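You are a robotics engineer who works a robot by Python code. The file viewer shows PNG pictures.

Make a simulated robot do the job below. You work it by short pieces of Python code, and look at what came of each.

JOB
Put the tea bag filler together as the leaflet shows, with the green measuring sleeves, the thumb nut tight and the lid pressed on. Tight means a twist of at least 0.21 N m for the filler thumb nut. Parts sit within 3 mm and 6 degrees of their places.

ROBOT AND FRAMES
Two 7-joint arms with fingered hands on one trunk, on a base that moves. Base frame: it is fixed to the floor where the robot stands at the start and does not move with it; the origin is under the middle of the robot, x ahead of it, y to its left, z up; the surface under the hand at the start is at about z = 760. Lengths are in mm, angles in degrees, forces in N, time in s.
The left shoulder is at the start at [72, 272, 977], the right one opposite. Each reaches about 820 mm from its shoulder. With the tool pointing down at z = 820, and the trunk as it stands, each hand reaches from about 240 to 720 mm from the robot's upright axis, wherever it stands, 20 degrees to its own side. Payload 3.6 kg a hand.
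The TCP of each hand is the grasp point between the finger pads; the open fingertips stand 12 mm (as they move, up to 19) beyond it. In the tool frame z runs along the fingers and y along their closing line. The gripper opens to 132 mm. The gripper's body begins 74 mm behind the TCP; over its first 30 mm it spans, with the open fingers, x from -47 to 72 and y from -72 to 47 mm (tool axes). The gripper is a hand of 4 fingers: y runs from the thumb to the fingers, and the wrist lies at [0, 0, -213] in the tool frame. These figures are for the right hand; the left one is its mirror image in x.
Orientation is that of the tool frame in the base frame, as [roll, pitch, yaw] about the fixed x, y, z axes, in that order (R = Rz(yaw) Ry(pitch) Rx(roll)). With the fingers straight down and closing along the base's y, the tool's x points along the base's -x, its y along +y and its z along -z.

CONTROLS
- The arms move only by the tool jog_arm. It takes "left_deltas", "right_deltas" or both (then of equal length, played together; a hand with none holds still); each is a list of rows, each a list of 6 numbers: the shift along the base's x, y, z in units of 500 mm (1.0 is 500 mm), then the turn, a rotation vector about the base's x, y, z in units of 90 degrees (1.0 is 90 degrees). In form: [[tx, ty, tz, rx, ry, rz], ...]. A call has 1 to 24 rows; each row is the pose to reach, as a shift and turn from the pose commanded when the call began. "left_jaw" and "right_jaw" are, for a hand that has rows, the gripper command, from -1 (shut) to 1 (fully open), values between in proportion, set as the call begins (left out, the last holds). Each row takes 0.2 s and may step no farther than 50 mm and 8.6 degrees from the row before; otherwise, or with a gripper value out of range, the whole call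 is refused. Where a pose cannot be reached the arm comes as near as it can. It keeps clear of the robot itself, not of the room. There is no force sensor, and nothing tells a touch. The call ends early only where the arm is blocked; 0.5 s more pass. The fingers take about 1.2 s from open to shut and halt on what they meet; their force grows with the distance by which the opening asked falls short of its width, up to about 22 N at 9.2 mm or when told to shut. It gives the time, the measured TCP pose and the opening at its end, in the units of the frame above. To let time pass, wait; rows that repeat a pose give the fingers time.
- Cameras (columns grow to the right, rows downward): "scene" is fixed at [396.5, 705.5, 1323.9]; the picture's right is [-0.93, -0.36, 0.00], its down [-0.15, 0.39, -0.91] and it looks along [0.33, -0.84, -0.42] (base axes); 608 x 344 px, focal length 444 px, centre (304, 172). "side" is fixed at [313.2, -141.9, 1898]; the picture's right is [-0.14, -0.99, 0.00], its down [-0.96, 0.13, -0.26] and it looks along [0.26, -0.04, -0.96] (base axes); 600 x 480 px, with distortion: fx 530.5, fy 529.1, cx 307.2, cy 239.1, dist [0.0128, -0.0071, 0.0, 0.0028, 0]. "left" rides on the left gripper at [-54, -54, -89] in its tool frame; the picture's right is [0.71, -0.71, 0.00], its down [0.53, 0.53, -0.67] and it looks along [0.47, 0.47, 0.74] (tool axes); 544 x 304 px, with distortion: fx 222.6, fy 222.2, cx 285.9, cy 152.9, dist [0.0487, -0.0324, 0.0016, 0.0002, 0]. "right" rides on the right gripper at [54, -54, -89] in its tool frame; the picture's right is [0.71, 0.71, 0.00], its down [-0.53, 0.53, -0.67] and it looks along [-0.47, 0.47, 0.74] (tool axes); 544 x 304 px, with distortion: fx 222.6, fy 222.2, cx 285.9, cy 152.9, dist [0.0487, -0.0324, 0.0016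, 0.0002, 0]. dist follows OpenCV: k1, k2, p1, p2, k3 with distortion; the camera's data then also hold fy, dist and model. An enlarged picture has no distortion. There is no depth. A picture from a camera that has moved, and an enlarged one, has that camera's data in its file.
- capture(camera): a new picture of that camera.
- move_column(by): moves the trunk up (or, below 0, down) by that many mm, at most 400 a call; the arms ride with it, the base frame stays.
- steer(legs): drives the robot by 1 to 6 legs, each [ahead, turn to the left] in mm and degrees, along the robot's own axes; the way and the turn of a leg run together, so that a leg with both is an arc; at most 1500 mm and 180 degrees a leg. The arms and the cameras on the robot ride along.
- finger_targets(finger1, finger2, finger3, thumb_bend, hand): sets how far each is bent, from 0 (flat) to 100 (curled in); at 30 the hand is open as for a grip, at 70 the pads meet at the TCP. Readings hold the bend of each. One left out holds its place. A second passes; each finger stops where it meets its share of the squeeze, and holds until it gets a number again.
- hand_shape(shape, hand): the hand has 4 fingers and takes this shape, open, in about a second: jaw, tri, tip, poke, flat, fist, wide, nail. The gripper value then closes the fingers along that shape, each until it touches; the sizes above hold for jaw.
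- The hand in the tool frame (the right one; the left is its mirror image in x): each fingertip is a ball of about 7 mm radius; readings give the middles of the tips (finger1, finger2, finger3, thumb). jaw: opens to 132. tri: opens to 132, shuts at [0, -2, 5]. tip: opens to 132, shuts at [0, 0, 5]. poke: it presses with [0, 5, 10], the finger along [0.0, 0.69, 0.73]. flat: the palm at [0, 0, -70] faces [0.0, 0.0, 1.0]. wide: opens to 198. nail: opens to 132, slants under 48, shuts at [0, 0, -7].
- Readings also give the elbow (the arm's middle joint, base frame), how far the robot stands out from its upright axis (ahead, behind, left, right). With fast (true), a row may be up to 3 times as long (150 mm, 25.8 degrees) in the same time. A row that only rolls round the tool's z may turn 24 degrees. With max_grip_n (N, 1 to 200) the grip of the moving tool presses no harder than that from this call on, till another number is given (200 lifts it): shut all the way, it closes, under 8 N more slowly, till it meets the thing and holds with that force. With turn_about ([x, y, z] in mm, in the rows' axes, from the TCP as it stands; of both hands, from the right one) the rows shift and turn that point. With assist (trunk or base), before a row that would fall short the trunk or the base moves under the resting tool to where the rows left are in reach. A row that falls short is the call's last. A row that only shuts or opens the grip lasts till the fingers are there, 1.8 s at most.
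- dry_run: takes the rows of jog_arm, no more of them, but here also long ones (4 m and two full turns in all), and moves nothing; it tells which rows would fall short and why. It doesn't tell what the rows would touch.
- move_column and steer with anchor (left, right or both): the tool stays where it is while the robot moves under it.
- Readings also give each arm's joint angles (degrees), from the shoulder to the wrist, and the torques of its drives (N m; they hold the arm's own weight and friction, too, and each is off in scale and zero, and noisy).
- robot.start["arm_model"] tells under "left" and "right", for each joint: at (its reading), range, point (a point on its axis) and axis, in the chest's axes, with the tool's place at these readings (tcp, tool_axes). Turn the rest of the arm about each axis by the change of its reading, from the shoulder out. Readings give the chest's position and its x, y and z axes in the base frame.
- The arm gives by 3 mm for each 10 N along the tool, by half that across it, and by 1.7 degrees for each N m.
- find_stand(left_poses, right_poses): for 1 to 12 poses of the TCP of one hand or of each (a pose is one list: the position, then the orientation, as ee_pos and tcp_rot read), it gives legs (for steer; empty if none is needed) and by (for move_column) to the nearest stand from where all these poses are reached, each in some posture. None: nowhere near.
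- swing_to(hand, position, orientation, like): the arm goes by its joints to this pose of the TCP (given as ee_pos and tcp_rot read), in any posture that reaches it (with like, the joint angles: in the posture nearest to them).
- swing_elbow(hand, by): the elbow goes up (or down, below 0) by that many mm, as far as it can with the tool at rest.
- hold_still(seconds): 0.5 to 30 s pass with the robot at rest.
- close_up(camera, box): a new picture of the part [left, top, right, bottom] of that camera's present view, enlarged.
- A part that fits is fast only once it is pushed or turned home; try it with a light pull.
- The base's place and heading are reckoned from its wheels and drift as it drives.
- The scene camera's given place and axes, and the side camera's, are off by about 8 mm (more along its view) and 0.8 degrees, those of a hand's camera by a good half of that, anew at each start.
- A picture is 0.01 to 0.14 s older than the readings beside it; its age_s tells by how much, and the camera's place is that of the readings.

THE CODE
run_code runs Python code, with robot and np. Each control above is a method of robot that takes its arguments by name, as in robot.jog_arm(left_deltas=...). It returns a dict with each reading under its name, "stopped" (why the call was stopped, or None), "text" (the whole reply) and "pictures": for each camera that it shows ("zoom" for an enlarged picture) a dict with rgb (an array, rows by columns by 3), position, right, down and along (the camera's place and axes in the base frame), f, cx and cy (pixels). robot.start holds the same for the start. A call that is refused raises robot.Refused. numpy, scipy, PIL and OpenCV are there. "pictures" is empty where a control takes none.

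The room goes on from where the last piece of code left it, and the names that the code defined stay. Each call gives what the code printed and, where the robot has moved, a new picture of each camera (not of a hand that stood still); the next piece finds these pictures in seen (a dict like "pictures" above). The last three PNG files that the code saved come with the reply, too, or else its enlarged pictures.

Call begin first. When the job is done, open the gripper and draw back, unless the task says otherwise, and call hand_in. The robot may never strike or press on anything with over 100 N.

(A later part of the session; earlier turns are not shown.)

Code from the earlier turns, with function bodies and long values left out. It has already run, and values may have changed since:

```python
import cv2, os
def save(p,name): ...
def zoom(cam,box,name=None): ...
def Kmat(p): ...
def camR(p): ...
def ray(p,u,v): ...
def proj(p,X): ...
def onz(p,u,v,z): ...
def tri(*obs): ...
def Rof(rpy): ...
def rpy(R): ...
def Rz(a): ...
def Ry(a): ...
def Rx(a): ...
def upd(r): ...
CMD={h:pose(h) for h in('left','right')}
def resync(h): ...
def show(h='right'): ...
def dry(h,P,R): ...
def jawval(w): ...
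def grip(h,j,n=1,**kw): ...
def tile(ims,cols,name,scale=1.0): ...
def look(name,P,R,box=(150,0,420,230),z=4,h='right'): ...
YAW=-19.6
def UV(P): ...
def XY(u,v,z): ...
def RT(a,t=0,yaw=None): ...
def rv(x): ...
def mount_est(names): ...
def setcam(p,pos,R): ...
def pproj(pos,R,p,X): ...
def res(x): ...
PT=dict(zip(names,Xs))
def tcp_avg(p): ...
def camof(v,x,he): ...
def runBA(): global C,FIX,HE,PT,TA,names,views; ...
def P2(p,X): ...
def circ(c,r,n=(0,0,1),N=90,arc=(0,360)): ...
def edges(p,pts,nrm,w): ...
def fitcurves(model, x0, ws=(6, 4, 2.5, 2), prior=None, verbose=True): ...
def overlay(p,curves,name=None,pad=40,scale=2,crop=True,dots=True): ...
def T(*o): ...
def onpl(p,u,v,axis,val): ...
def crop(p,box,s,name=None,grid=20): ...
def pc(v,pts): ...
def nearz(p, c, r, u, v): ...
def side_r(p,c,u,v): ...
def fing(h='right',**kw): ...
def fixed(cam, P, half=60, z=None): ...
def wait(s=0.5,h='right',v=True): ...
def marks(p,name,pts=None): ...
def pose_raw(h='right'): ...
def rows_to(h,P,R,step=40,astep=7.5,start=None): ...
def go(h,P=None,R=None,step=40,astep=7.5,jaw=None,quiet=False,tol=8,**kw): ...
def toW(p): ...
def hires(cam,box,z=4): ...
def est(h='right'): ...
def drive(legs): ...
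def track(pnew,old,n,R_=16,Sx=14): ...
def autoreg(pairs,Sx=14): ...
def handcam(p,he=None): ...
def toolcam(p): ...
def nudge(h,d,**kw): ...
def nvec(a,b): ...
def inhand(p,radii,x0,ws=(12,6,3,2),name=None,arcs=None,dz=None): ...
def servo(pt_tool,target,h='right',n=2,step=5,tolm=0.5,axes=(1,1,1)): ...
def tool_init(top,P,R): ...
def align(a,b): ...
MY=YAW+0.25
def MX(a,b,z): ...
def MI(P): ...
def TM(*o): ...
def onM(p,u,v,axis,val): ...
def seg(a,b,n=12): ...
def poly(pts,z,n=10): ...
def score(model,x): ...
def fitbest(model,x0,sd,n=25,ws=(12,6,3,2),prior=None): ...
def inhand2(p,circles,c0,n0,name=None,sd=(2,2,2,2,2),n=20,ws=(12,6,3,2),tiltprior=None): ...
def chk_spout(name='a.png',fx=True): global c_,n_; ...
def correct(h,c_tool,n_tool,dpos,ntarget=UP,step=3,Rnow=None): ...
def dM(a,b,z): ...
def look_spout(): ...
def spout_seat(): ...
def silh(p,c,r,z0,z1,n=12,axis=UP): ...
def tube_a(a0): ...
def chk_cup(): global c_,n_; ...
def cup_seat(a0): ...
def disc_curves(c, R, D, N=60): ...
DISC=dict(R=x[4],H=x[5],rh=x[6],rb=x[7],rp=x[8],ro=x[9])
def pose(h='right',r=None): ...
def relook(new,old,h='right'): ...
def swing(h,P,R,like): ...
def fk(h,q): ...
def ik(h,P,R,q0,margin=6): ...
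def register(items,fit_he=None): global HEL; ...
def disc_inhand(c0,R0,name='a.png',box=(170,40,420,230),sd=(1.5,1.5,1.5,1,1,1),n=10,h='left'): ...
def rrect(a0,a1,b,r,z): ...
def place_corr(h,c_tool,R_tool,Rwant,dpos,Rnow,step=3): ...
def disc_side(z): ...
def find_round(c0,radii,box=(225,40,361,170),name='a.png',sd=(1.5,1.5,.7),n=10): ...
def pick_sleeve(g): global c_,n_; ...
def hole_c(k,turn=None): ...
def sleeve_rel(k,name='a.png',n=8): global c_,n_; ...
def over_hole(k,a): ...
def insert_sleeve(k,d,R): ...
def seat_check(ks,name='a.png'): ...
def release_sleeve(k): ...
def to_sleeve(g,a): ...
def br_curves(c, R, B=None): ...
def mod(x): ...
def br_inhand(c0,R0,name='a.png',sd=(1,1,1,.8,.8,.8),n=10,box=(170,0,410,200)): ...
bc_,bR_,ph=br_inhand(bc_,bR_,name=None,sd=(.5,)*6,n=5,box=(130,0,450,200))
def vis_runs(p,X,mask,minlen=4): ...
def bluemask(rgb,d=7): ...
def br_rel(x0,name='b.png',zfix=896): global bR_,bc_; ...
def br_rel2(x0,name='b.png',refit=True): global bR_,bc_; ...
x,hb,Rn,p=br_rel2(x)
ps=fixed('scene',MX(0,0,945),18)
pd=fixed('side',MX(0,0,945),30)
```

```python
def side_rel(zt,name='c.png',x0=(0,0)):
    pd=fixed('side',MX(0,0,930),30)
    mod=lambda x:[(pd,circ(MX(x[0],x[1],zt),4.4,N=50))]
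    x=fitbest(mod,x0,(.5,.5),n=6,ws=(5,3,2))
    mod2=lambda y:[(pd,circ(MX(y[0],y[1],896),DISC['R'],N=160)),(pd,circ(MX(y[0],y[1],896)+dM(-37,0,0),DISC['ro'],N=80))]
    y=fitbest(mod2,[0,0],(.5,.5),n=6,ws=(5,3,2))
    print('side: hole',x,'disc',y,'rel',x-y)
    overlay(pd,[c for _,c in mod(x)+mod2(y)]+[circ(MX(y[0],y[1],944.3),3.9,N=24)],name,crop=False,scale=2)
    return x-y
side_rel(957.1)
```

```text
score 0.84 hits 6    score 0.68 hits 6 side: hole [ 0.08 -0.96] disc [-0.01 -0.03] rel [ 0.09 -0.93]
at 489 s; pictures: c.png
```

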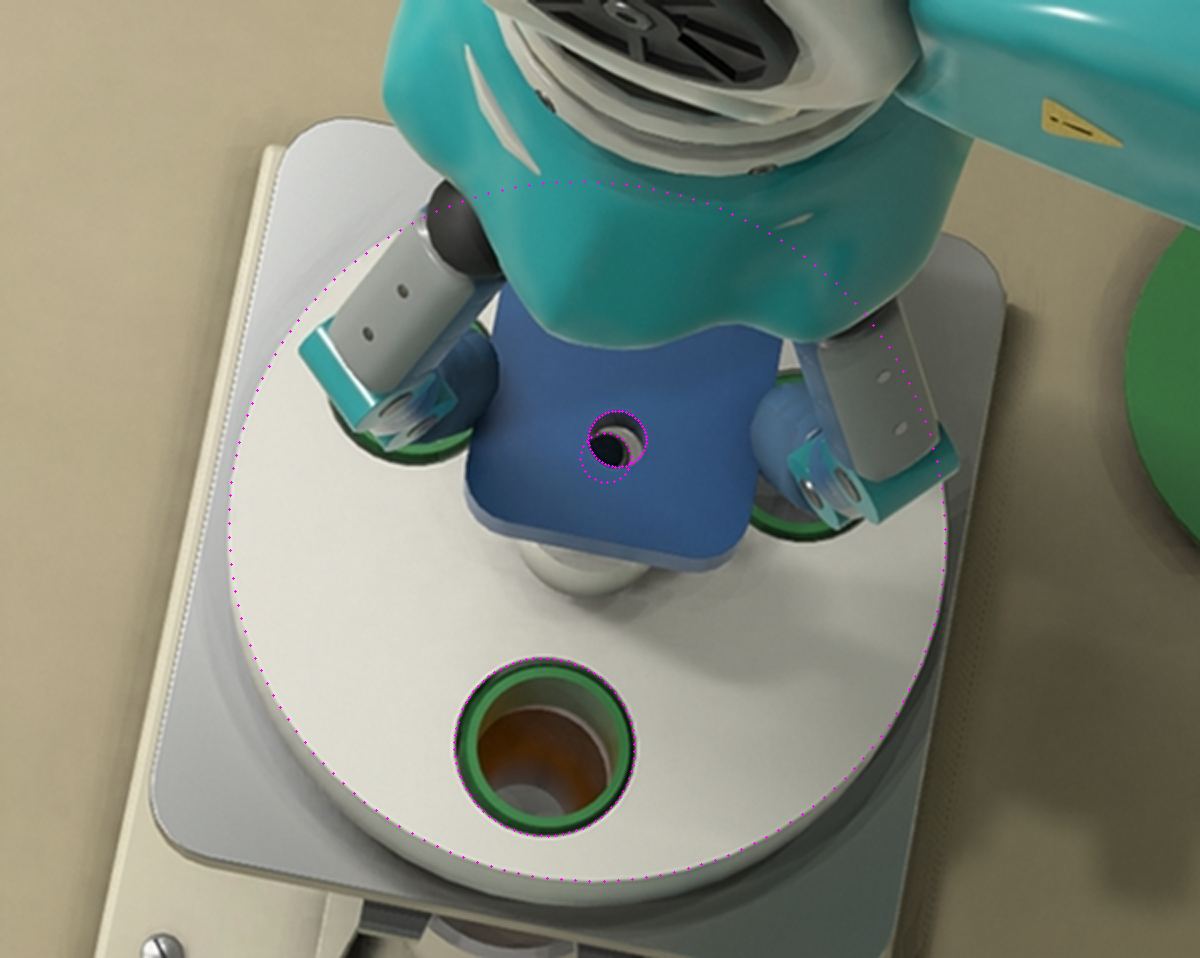

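```python
nudge('right',dM(0.1,0.75,-1),step=2); wait(0.6)
x,hb,Rn,p=br_rel2(x)
side_rel(hb[2]+10)
```

```text
right t 489.6 uvz [611.31 -42.82 959.5 ] err [ 0.57 -3.39  1.24] aerr 0.51 w 60.5 q [148.3, 68.4, -113.4, 107.2, -48.3, 83.9, 30.4]
w 60.5 bend [51.0, 52.0, 52.0, 52.0] tips [[38.0, 0.4, 5.1], [0.2, 36.2, 5.5], [-37.0, 0.6, 5.0], [0.5, -36.1, 6.1]]
   score 0.72 hits 3 grip point in tool [0.32 0.22 2.37] | machine frame: hole [  1.06  -1.83 957.07] tilt [0.16 0.3 ] turn -0.1
   score 0.71 hits 8 
disc [  1.07  -1.46 896.19  -0.01   0.2    0.24] hole bottom [ -0.25  -0.25 946.89] pin hole bottom [ 76.74  -0.38 947.  ] tilt [-0.08  0.51]
   score 0.87 hits 6    score 0.68 hits 6 side: hole [ 0.13 -0.19] disc [-0.02 -0.03] rel [ 0.14 -0.16]
at 490 s; pictures: scene, side, b.png, c.png
```

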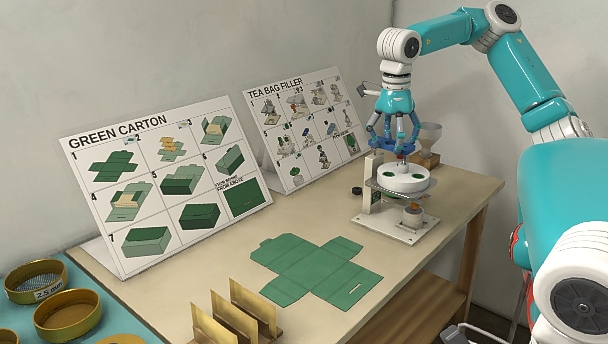

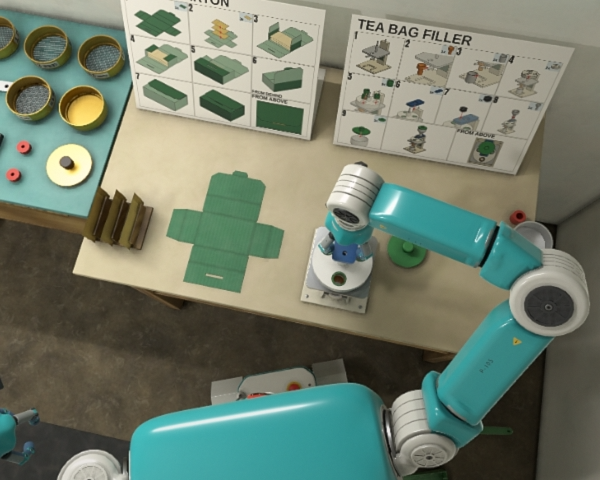

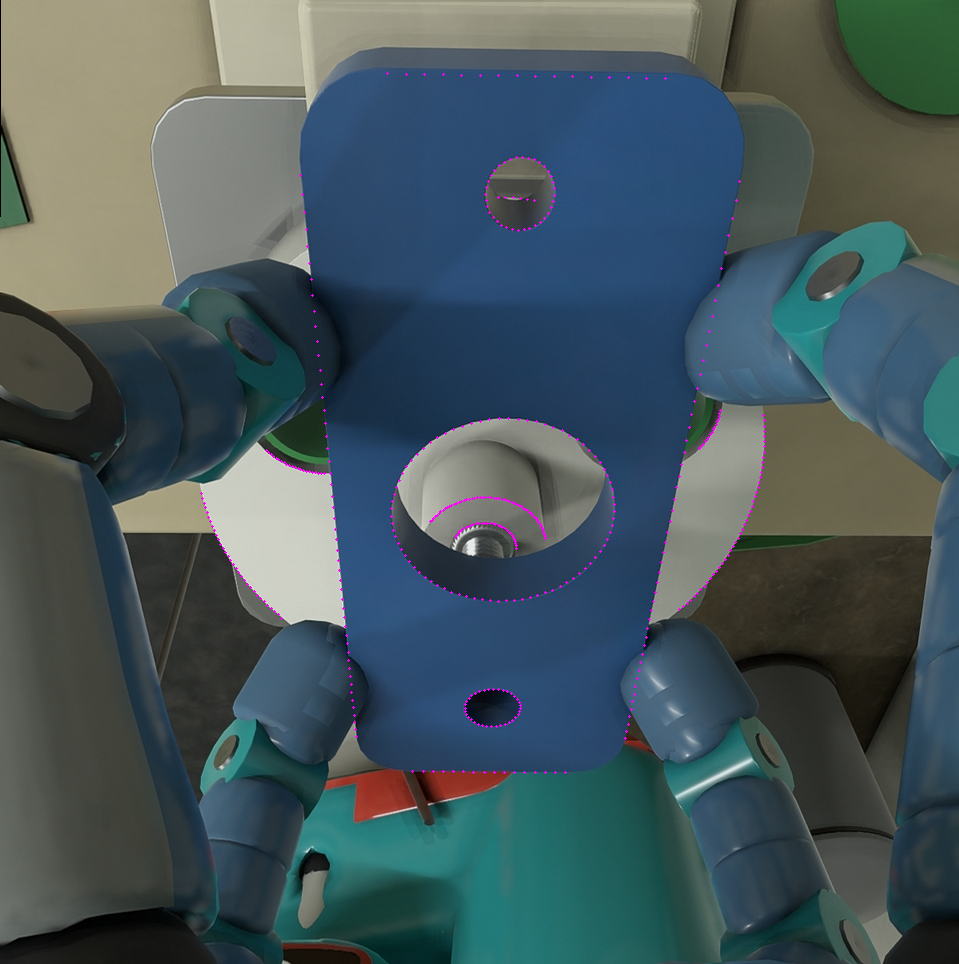

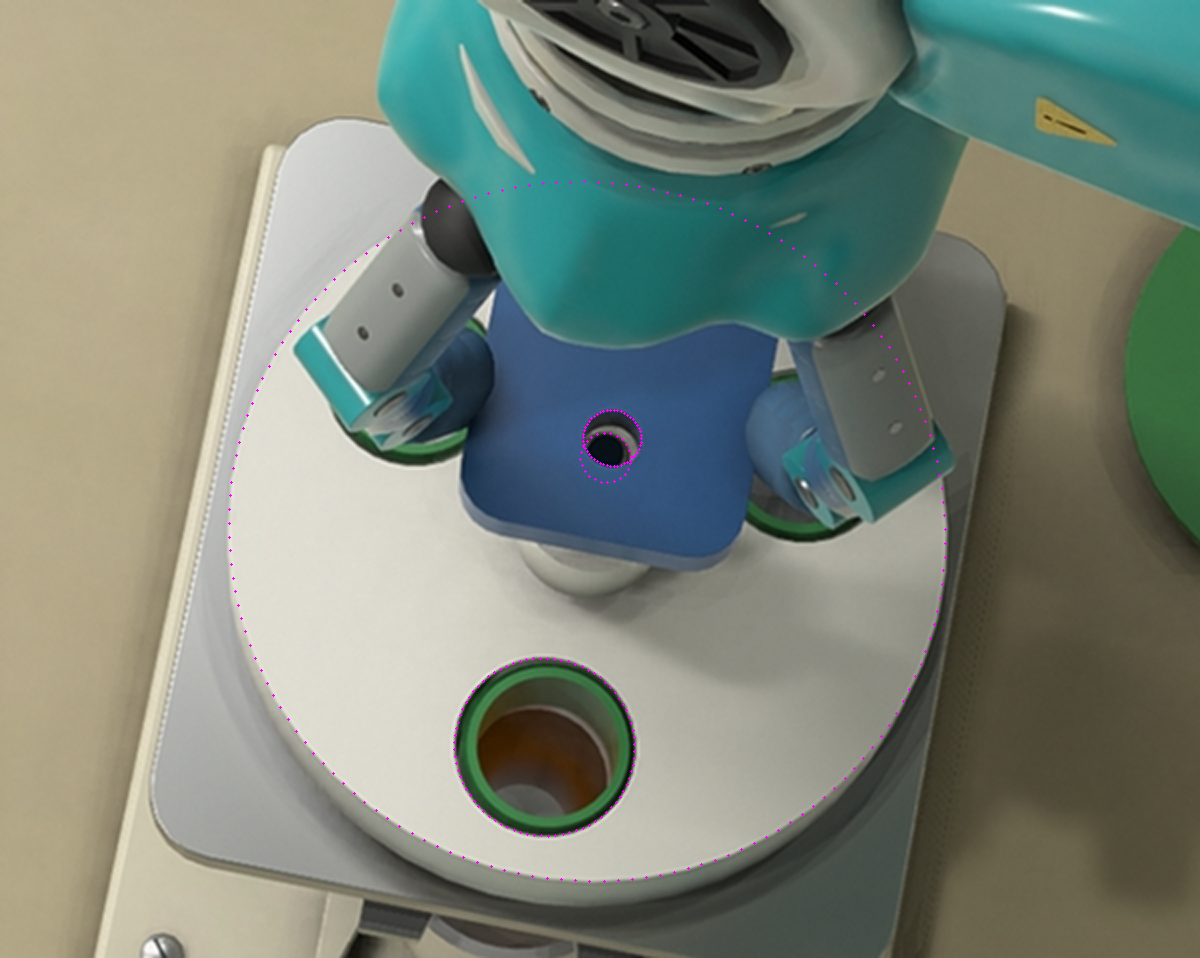

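```python
nudge('right',dM(0,0,-10),step=1.5); wait(0.6,v=True)
x,hb,Rn,p=br_rel2(x)
ps=fixed('scene',MX(30,0,940),18); save(ps['rgb'],'a.png')
```

```text
right t 491.9 uvz [610.11 -40.91 949.2 ] err [-0.63 -1.48  0.94] aerr 0.51 w 60.5 q [148.9, 68.0, -115.3, 108.2, -48.3, 81.9, 30.3]
w 60.5 bend [51.0, 52.0, 52.0, 52.0] tips [[38.0, 0.4, 5.1], [0.2, 36.2, 5.5], [-37.0, 0.6, 5.0], [0.5, -36.1, 6.1]]
   score 0.71 hits 3 grip point in tool [0.29 0.21 2.36] | machine frame: hole [  0.24  -1.72 946.72] tilt [0.2  0.47] turn -0.1
   score 0.89 hits 8 
disc [  0.14  -2.09 896.16  -0.03   0.12   0.26] hole bottom [ -0.11   0.37 936.56] pin hole bottom [ 76.89   0.26 936.64] tilt [-0.06  0.59]
at 493 s; pictures: scene, right, side, b.png, a.png
```

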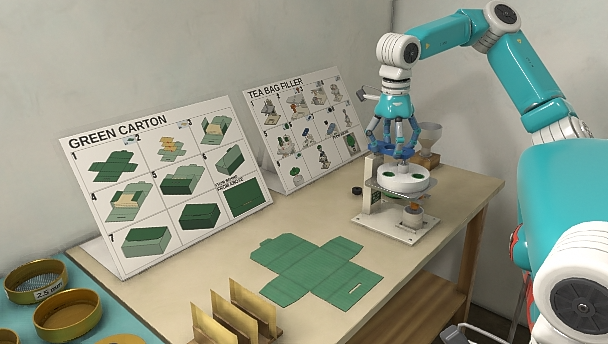

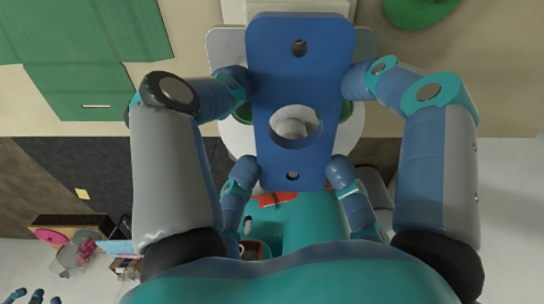

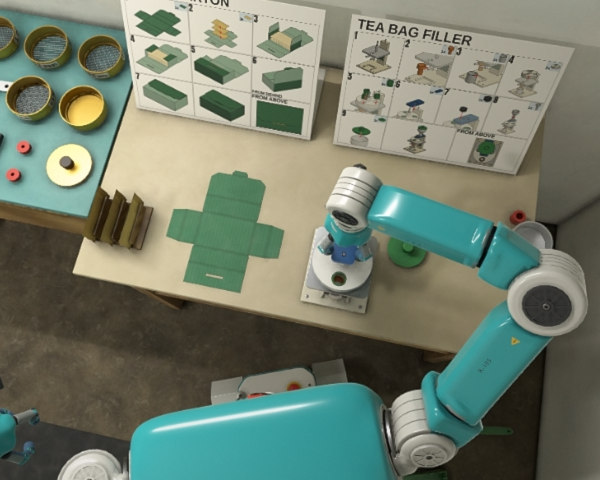

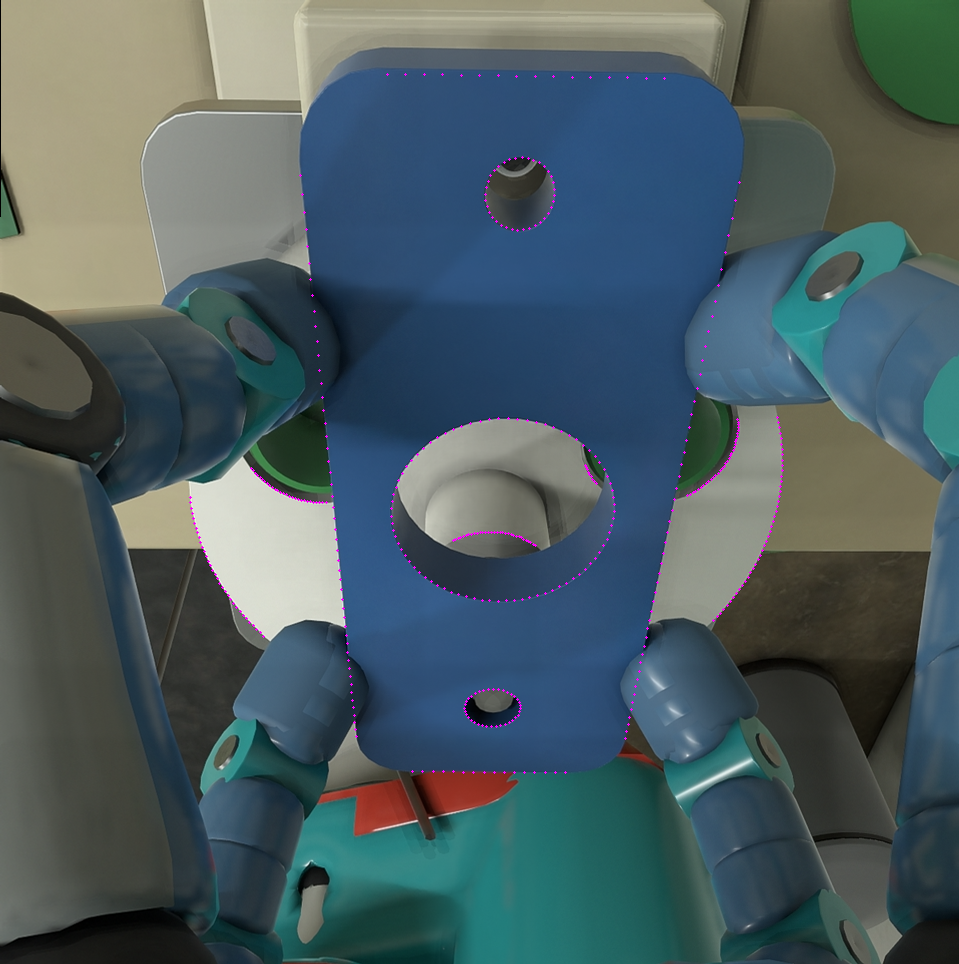

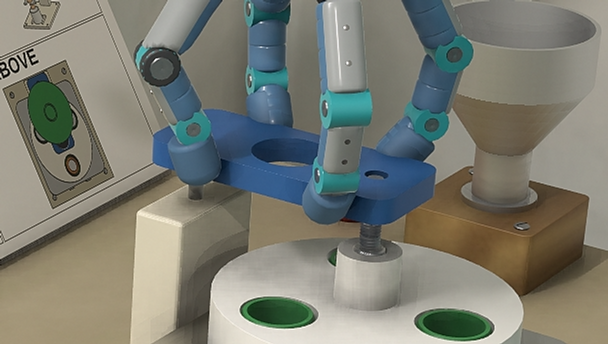

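```python
ph=hires('right',(270,20,330,70),6); q=handcam(ph); P,R=q['T']
hp=P+R@bc_+R@bR_@[77,0,0]; n=R@bR_[:,2]
overlay(q,[circ(hp,3.49,n,N=40),circ(hp-10*n,3.49,n,N=40),circ(hp-13.9*n,3,n,N=24),circ(hp-13.9*n,2,n,N=24)],'a.png',crop=False,scale=3)
```

```text
at 493 s; pictures: a.png
```

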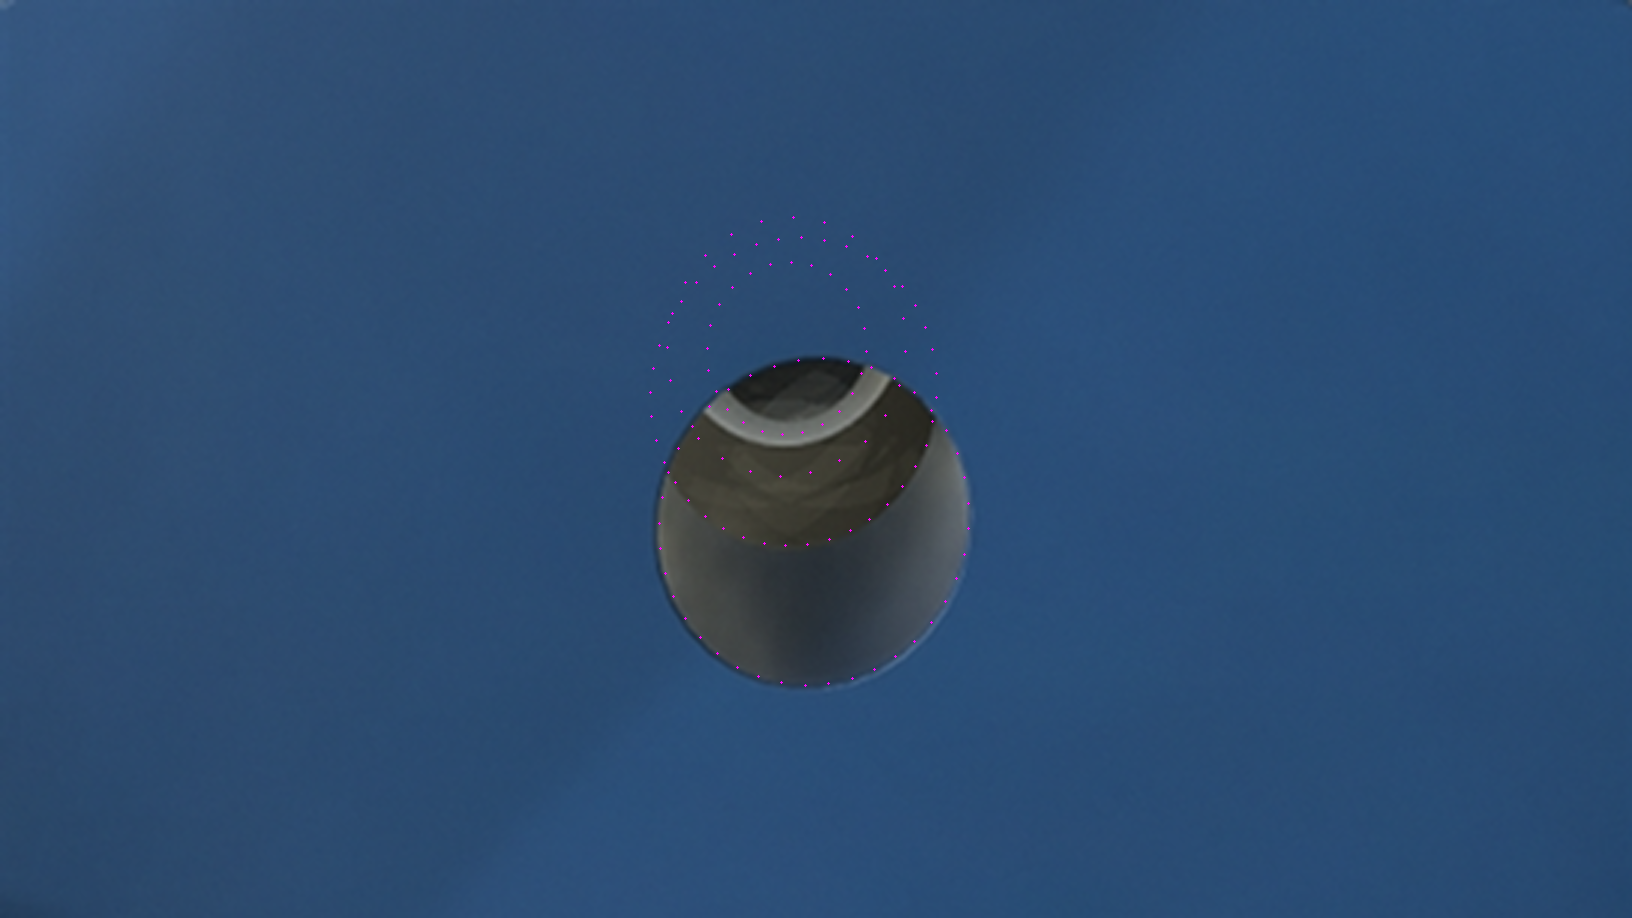

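```python
nudge('right',dM(0.1,-0.2,-10),step=1.5); wait(0.6,v=True)
x,hb,Rn,p=br_rel2(x)
ps=fixed('scene',MX(30,0,930),18); save(ps['rgb'],'a.png')
```

```text
right t 494.1 uvz [611.13 -41.08 939.3 ] err [ 0.28 -1.46  1.04] aerr 0.51 w 60.5 q [148.1, 68.2, -115.6, 109.5, -49.2, 80.5, 30.9]
w 60.6 bend [51.0, 52.0, 52.0, 52.0] tips [[38.0, 0.4, 5.1], [0.2, 36.2, 5.5], [-37.4, 0.3, 3.2], [0.5, -36.1, 6.1]]
   score 0.63 hits 3 grip point in tool [0.35 0.19 2.19] | machine frame: hole [  0.6   -1.27 937.11] tilt [0.42 0.13] turn -0.1
   score 0.81 hits 8 
disc [  0.55  -1.14 896.13  -0.08   0.14  -0.16] hole bottom [  0.06  -0.08 926.97] pin hole bottom [ 77.06  -0.23 926.2 ] tilt [0.58 0.28]
at 495 s; pictures: scene, right, side, b.png, a.png
```

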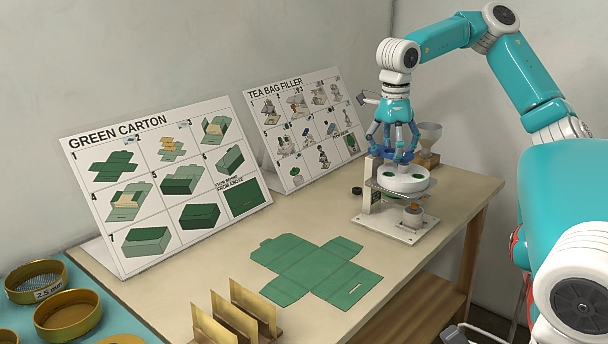

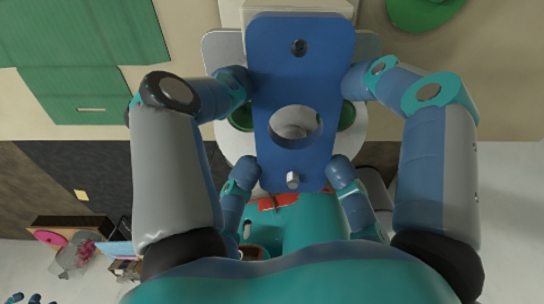

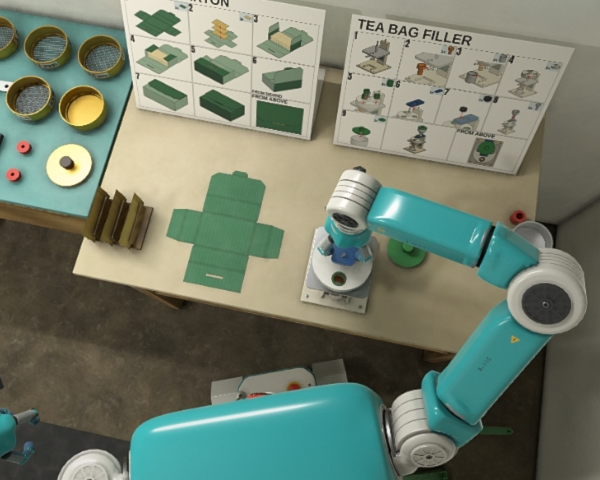

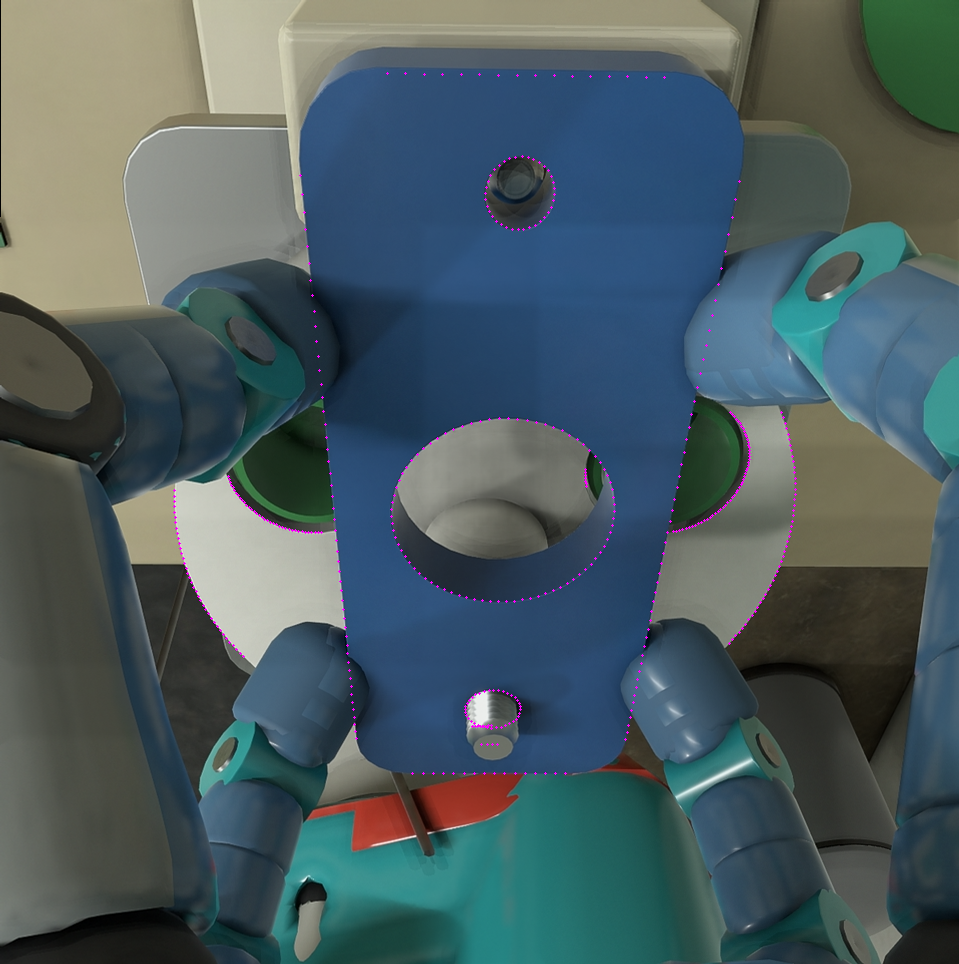

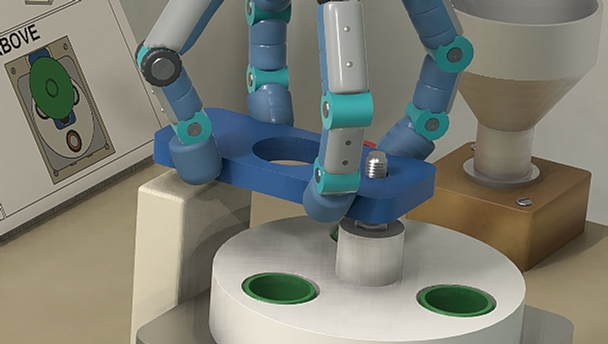

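```python
nudge('right',dM(0,0,-10.3),step=1.5); wait(0.6,v=True)
x,hb,Rn,p=br_rel2(x)
ps=fixed('scene',MX(30,0,925),18); save(ps['rgb'],'a.png')
```

```text
right t 496.6 uvz [612.34 -40.02 929.1 ] err [ 1.5  -0.4   1.14] aerr 0.41 w 60.9 q [147.2, 68.2, -115.8, 110.7, -50.2, 79.0, 31.6]
w 60.9 bend [51.0, 52.0, 52.0, 52.0] tips [[38.0, 0.4, 5.1], [0.2, 36.2, 5.5], [-37.4, 0.3, 3.2], [0.5, -36.1, 6.1]]
   score 0.58 hits 3 grip point in tool [0.57 0.01 1.97] | machine frame: hole [  1.43  -0.15 926.93] tilt [-0.1  -0.13] turn -0.1
   score 0.70 hits 7 
disc [  1.55  -0.44 896.04  -0.01   0.11  -0.1 ] hole bottom [ -0.06   0.35 916.88] pin hole bottom [ 76.94   0.27 916.88] tilt [ 0.   -0.03]
at 497 s; pictures: scene, right, side, b.png, a.png
```

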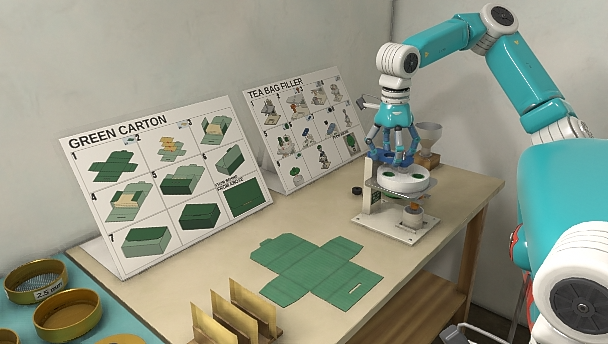

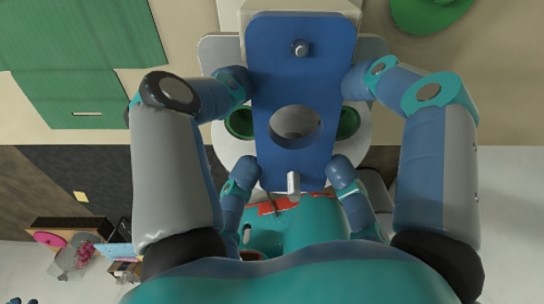

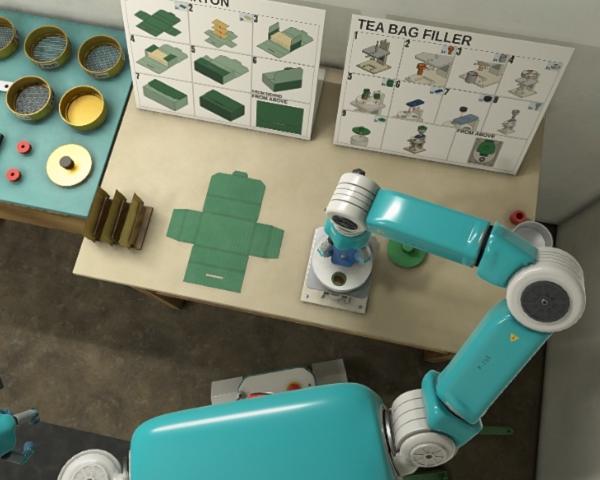

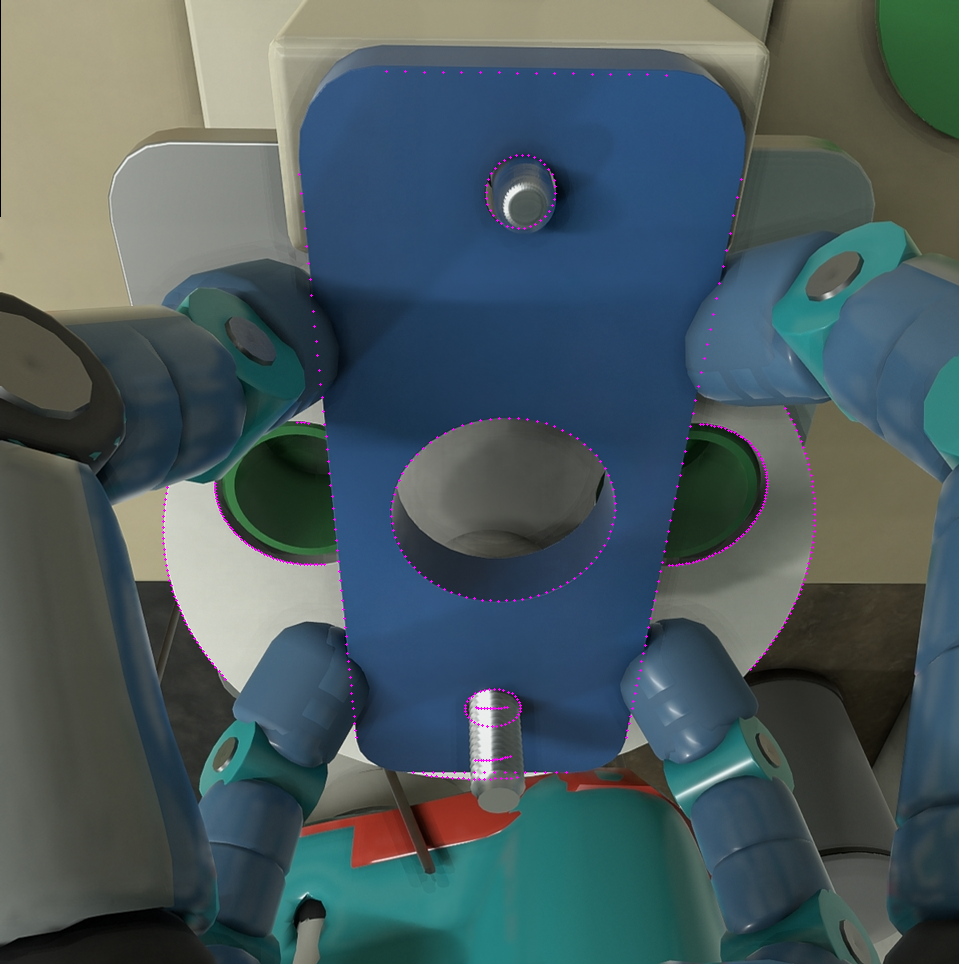

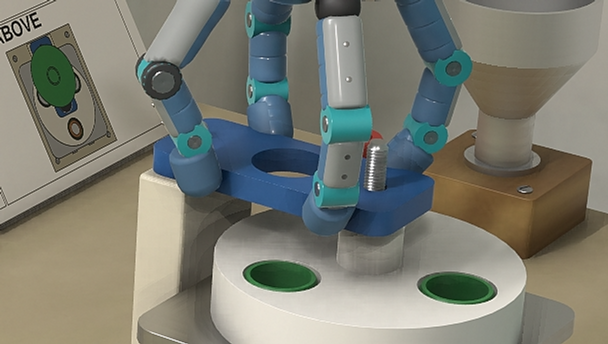

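```python
grip('right',jawval(73)); wait(0.6,v=True)
nudge('right',[0,0,20],step=4); nudge('right',[0,0,50],step=15)
print(disc_side(896))
ps=fixed('scene',MX(30,0,925),18); save(ps['rgb'],'a.png')
pl=hires('side',(335,10,575,180),5); save(pl['rgb'],'b.png')
```

```text
right width 72.4 bend [48.0, 48.0, 48.0, 48.0] tips [[43.7, -0.8, 5.6], [0.3, 43.3, 5.1], [-44.4, -0.1, 4.9], [-0.7, -42.9, 5.3]]
w 72.3 bend [48.0, 48.0, 48.0, 48.0] tips [[43.7, -0.8, 5.6], [0.3, 43.3, 5.1], [-43.1, -0.9, 5.6], [-0.7, -42.9, 5.3]]
right t 500.1 uvz [610.67 -40.39 948.9 ] err [-0.17 -0.77  0.94] aerr 0.51 w 72.3 q [148.4, 68.3, -114.6, 108.5, -48.6, 82.1, 30.7]
right t 501.4 uvz [610.59 -41.06 997.2 ] err [-0.25 -1.43 -0.76] aerr 0.51 w 72.3 q [151.7, 67.3, -113.1, 101.9, -45.1, 89.1, 28.2]
   score 0.86 hits 6 side cam: disc a,b,turn [ 0.04  0.   -0.02]
[ 0.04  0.   -0.02]
at 501 s; pictures: scene, right, side, a.png, b.png
```

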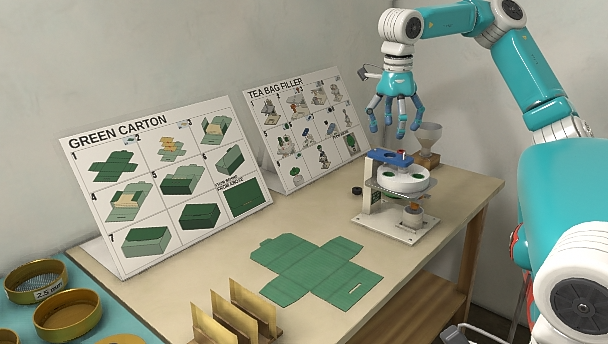

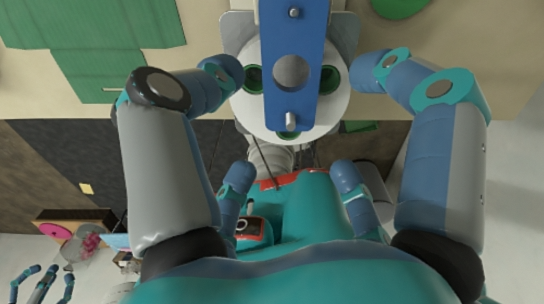

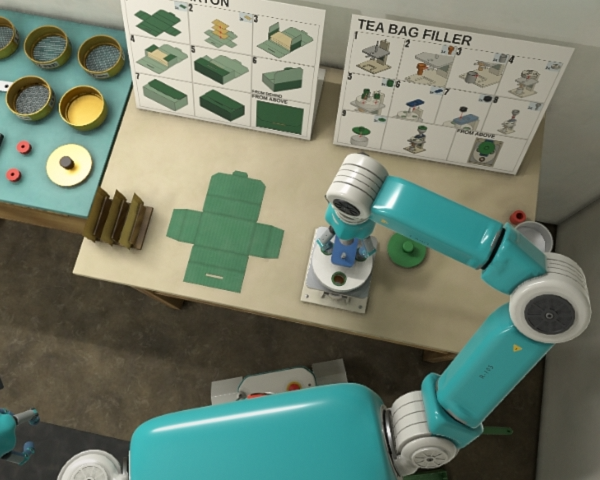

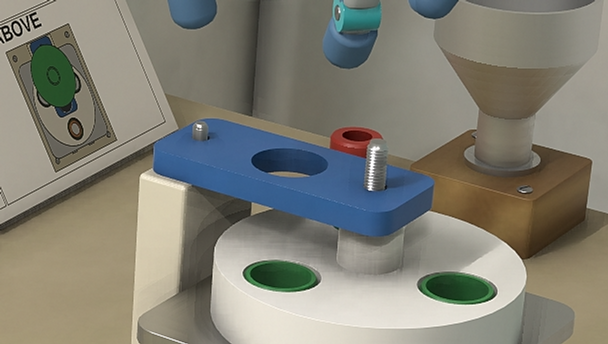

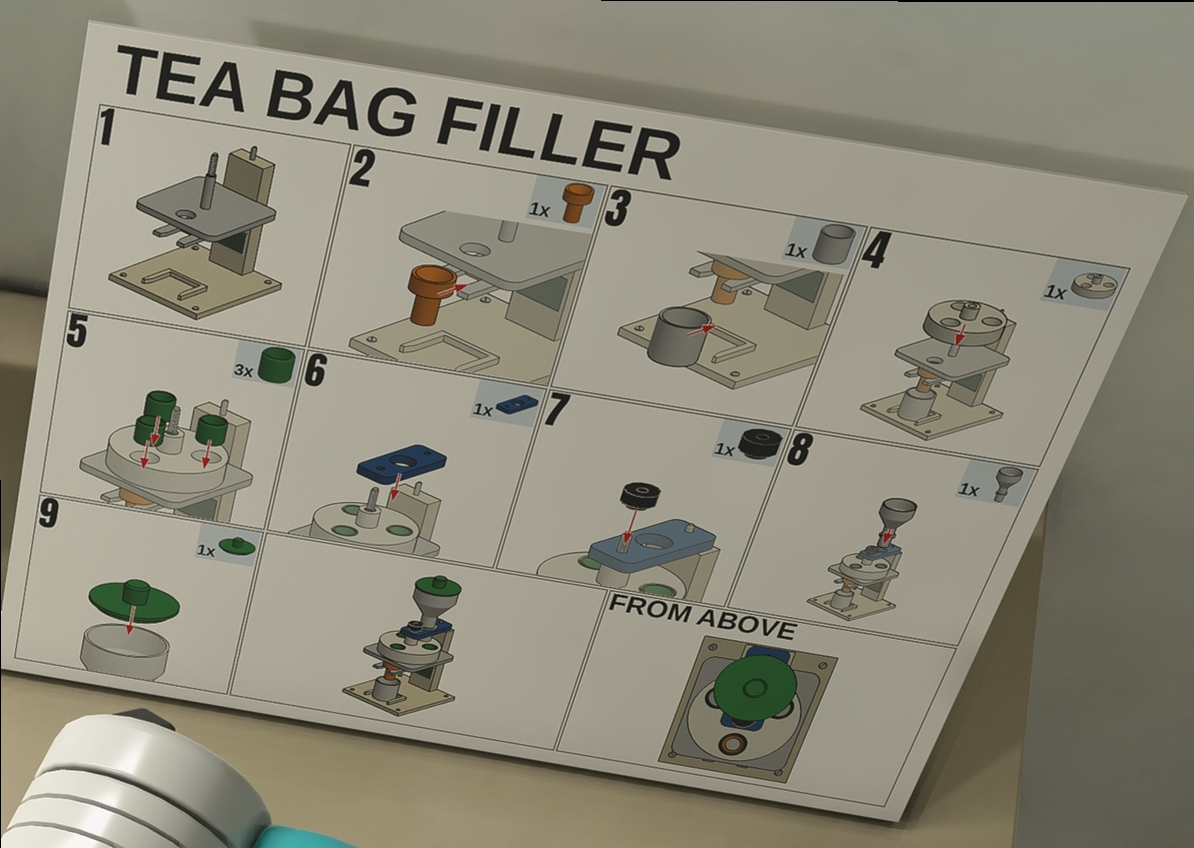

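```python
print(dry('right',XY(735,-101,997),RT(135)))
go('right',XY(735,-101,997),RT(135),step=25,jaw=jawval(55))
go('right',XY(738,-101,830),RT(135),step=25); wait(0.6)
ph=hires('right',(200,20,380,160),6); save(ph['rgb'],'a.png')
ps=fixed('scene',PT['nut'],12); save(ps['rgb'],'b.png')
```

```text
every row is in reach
right fingertips at the last pose, as now bent (base frame): [[678.0, -378.0, 993.0], [621.0, -358.0, 993.0], [641.0, -300.0, 992.0], [699.0, -320.0, 992.0]]
right t 503.2 uvz [ 735.95 -102.45  997.  ] err [ 0.95 -1.45  0.  ] aerr 0.37 w 55.6 q [142.3, 68.3, -116.1, 79.2, -51.6, 95.0, 7.0]
right t 505.0 uvz [ 739.97 -102.42  829.  ] err [ 1.97 -1.42 -1.  ] aerr 0.35 w 55.4 q [128.1, 70.4, -119.9, 95.1, -60.2, 72.1, 13.2]
w 55.4 bend [54.0, 53.0, 53.0, 53.0] tips [[33.7, 0.1, 5.4], [0.0, 34.1, 7.2], [-33.7, -0.3, 5.0], [0.0, -34.5, 5.2]]
at 506 s; pictures: scene, right, side, a.png, b.png
```

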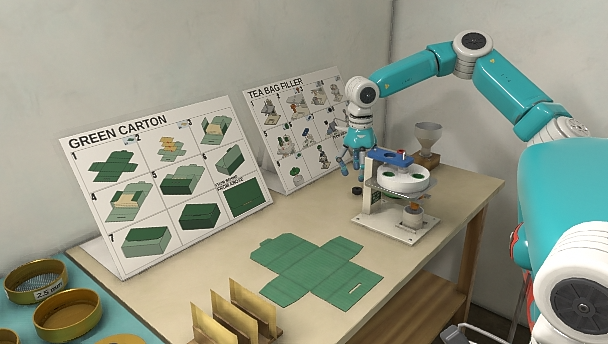

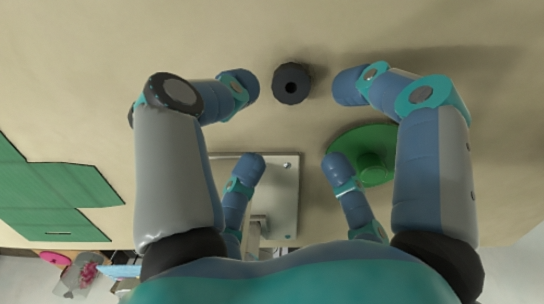

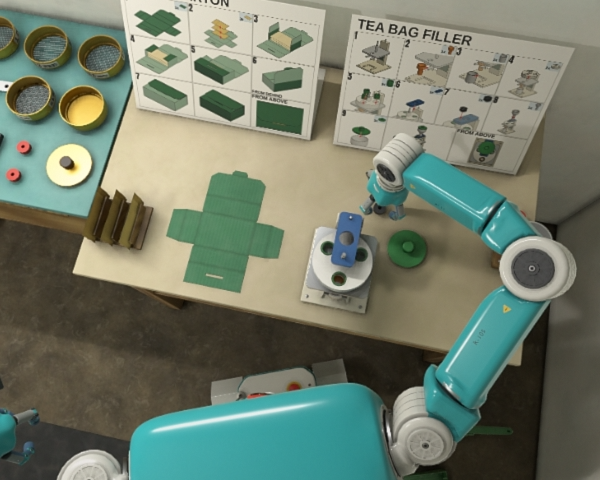

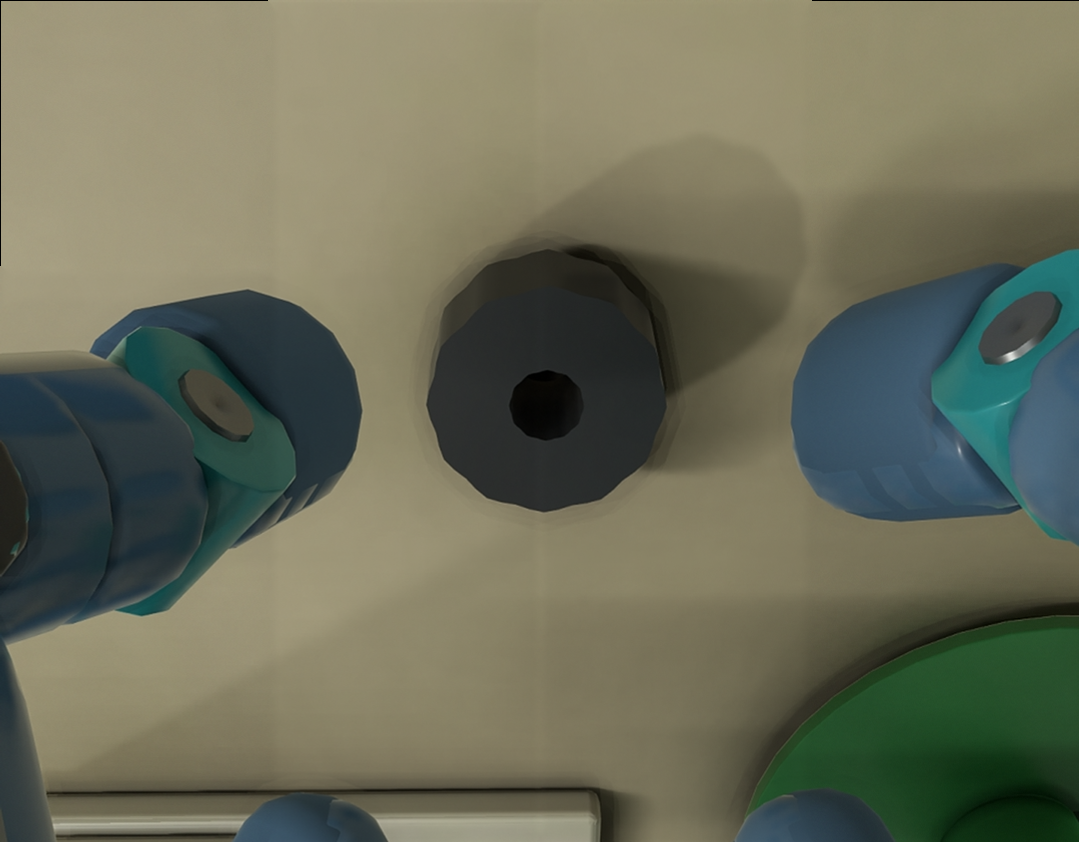

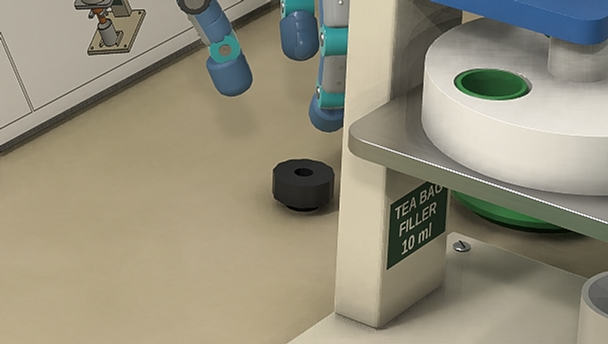

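```python
def star(c,R,r,r2,N=6):
    o=[]
    for k in range(24):
        a0,a1=np.radians(15*k),np.radians(15*k+15); ra,rb=(r,r2) if k%2==0 else (r2,r)
        A=np.array([ra*np.cos(a0),ra*np.sin(a0),0]); B=np.array([rb*np.cos(a1),rb*np.sin(a1),0])
        for t in np.arange(N)/N: o.append(c+R@(A+(B-A)*t))
    return np.array(o)
p=handcam(ph); P,R=p['T']
ps=fixed('scene',PT['nut'],12)
mod=lambda x:[(pp,c) for pp in (p,) for c in (star(np.r_[x[:2],776.2],Rz(YAW+x[2]),x[3],x[4]),circ(np.r_[x[:2],776.2],x[5],N=40))]
xn=fitbest(mod,np.r_[PT['nut'][:2],0,14,13.2,4],(1,1,3,.3,.3,.2),n=12,ws=(10,5,3,2))
print(UV(np.r_[xn[:2],776.2]),xn[2:],'tcp',UV(P))
c=np.r_[xn[:2],776.2]
overlay(p,[cc for _,cc in mod(xn)]+[star(c-[0,0,11],Rz(YAW+xn[2]),xn[3],xn[4],2)],'a.png',crop=True,scale=2)
overlay(ps,[star(c,Rz(YAW+xn[2]),xn[3],xn[4],1),star(c-[0,0,11],Rz(YAW+xn[2]),xn[3],xn[4],1),circ(c-[0,0,16.2],9,N=24)],'b.png',crop=True,scale=5)
```

```text
score 0.74 hits 12 [ 742.14 -101.59  776.2 ] [-1.01 13.99 13.44  4.25] tcp [ 739.01 -102.54  828.89]
at 506 s; pictures: a.png, b.png
```

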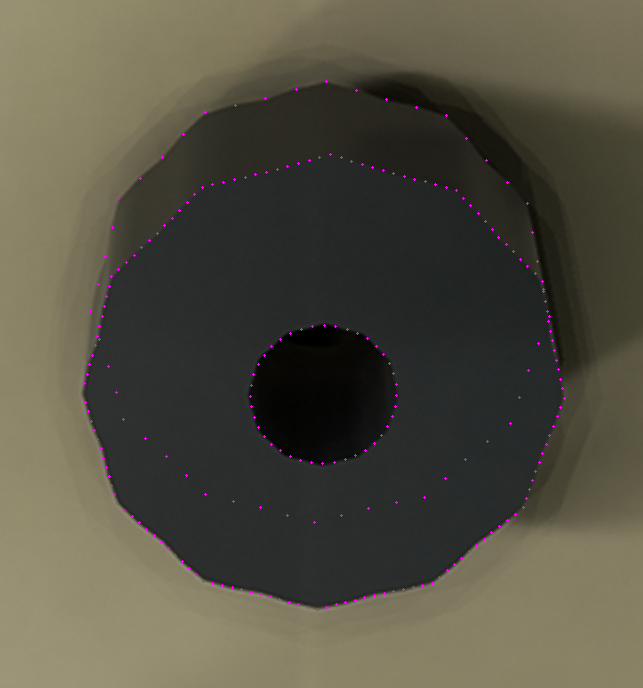

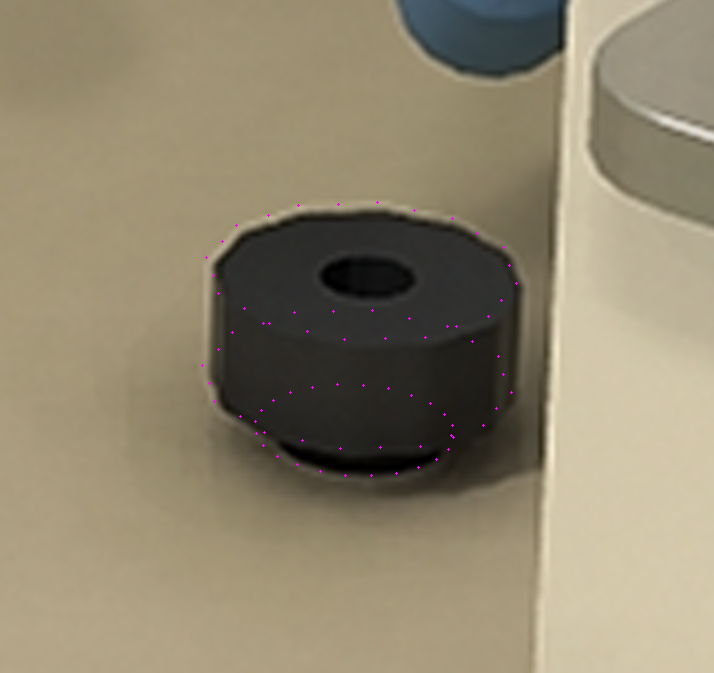

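```python
NUT=dict(r=13.99,r2=13.44,rh=4.25)
def nut_tool(c0,R0,name='a.png',box=(225,40,361,175),sd=(1,1,1,.5,.5,2),n=8,prior=None):
    ph=hires('right',box,4); q=toolcam(ph)
    Rx=lambda x:R0@rv(x[3:])
    mod=lambda x:[(q,star(x[:3],Rx(x),NUT['r'],NUT['r2'])),(q,circ(x[:3],NUT['rh'],Rx(x)[:,2],N=40))]
    x=fitbest(mod,np.r_[c0,0,0,0],sd,n=n,ws=(10,5,3,2),prior=prior); Rr=Rx(x)
    print('nut in tool',x[:3],'n',Rr[:,2],'turn %.1f'%np.degrees(np.arctan2(Rr[1,0],Rr[0,0])))
    if name: overlay(q,[c for _,c in mod(x)],name,crop=False,scale=1.3)
    return x[:3],Rr,ph
d=np.r_[xn[:2]-P[:2],0]
go('right',CMD['right'][0]+d+[0,0,-33],RT(134),step=10,jaw=jawval(46)); wait(0.6)
Pn,Rn=est('right')
nc_,nR_,ph=nut_tool(Rn.T@(np.r_[xn[:2],776.2]-Pn),Rn.T@Rz(YAW+xn[2]),prior=lambda x:x[3:5]*5)
print(UV(tcp_avg(ph)[0]))
```

```text
right t 506.8 uvz [ 741.15 -101.26  796.5 ] err [ 0.02 -1.22 -0.5 ] aerr 0.54 w 45.4 q [126.5, 68.8, -122.7, 95.9, -61.1, 67.3, 14.7]
w 45.4 bend [56.0, 56.0, 56.0, 56.0] tips [[29.2, -0.3, 5.3], [-0.6, 29.1, 4.8], [-28.9, 0.4, 5.5], [-0.2, -29.9, 5.1]]
   score 0.77 hits 8 nut in tool [ 1.56 -0.94 20.52] n [ 0.    0.01 -1.  ] turn -44.9
[ 741.26 -101.48  796.99]
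at 507 s; pictures: scene, right, side, a.png
```

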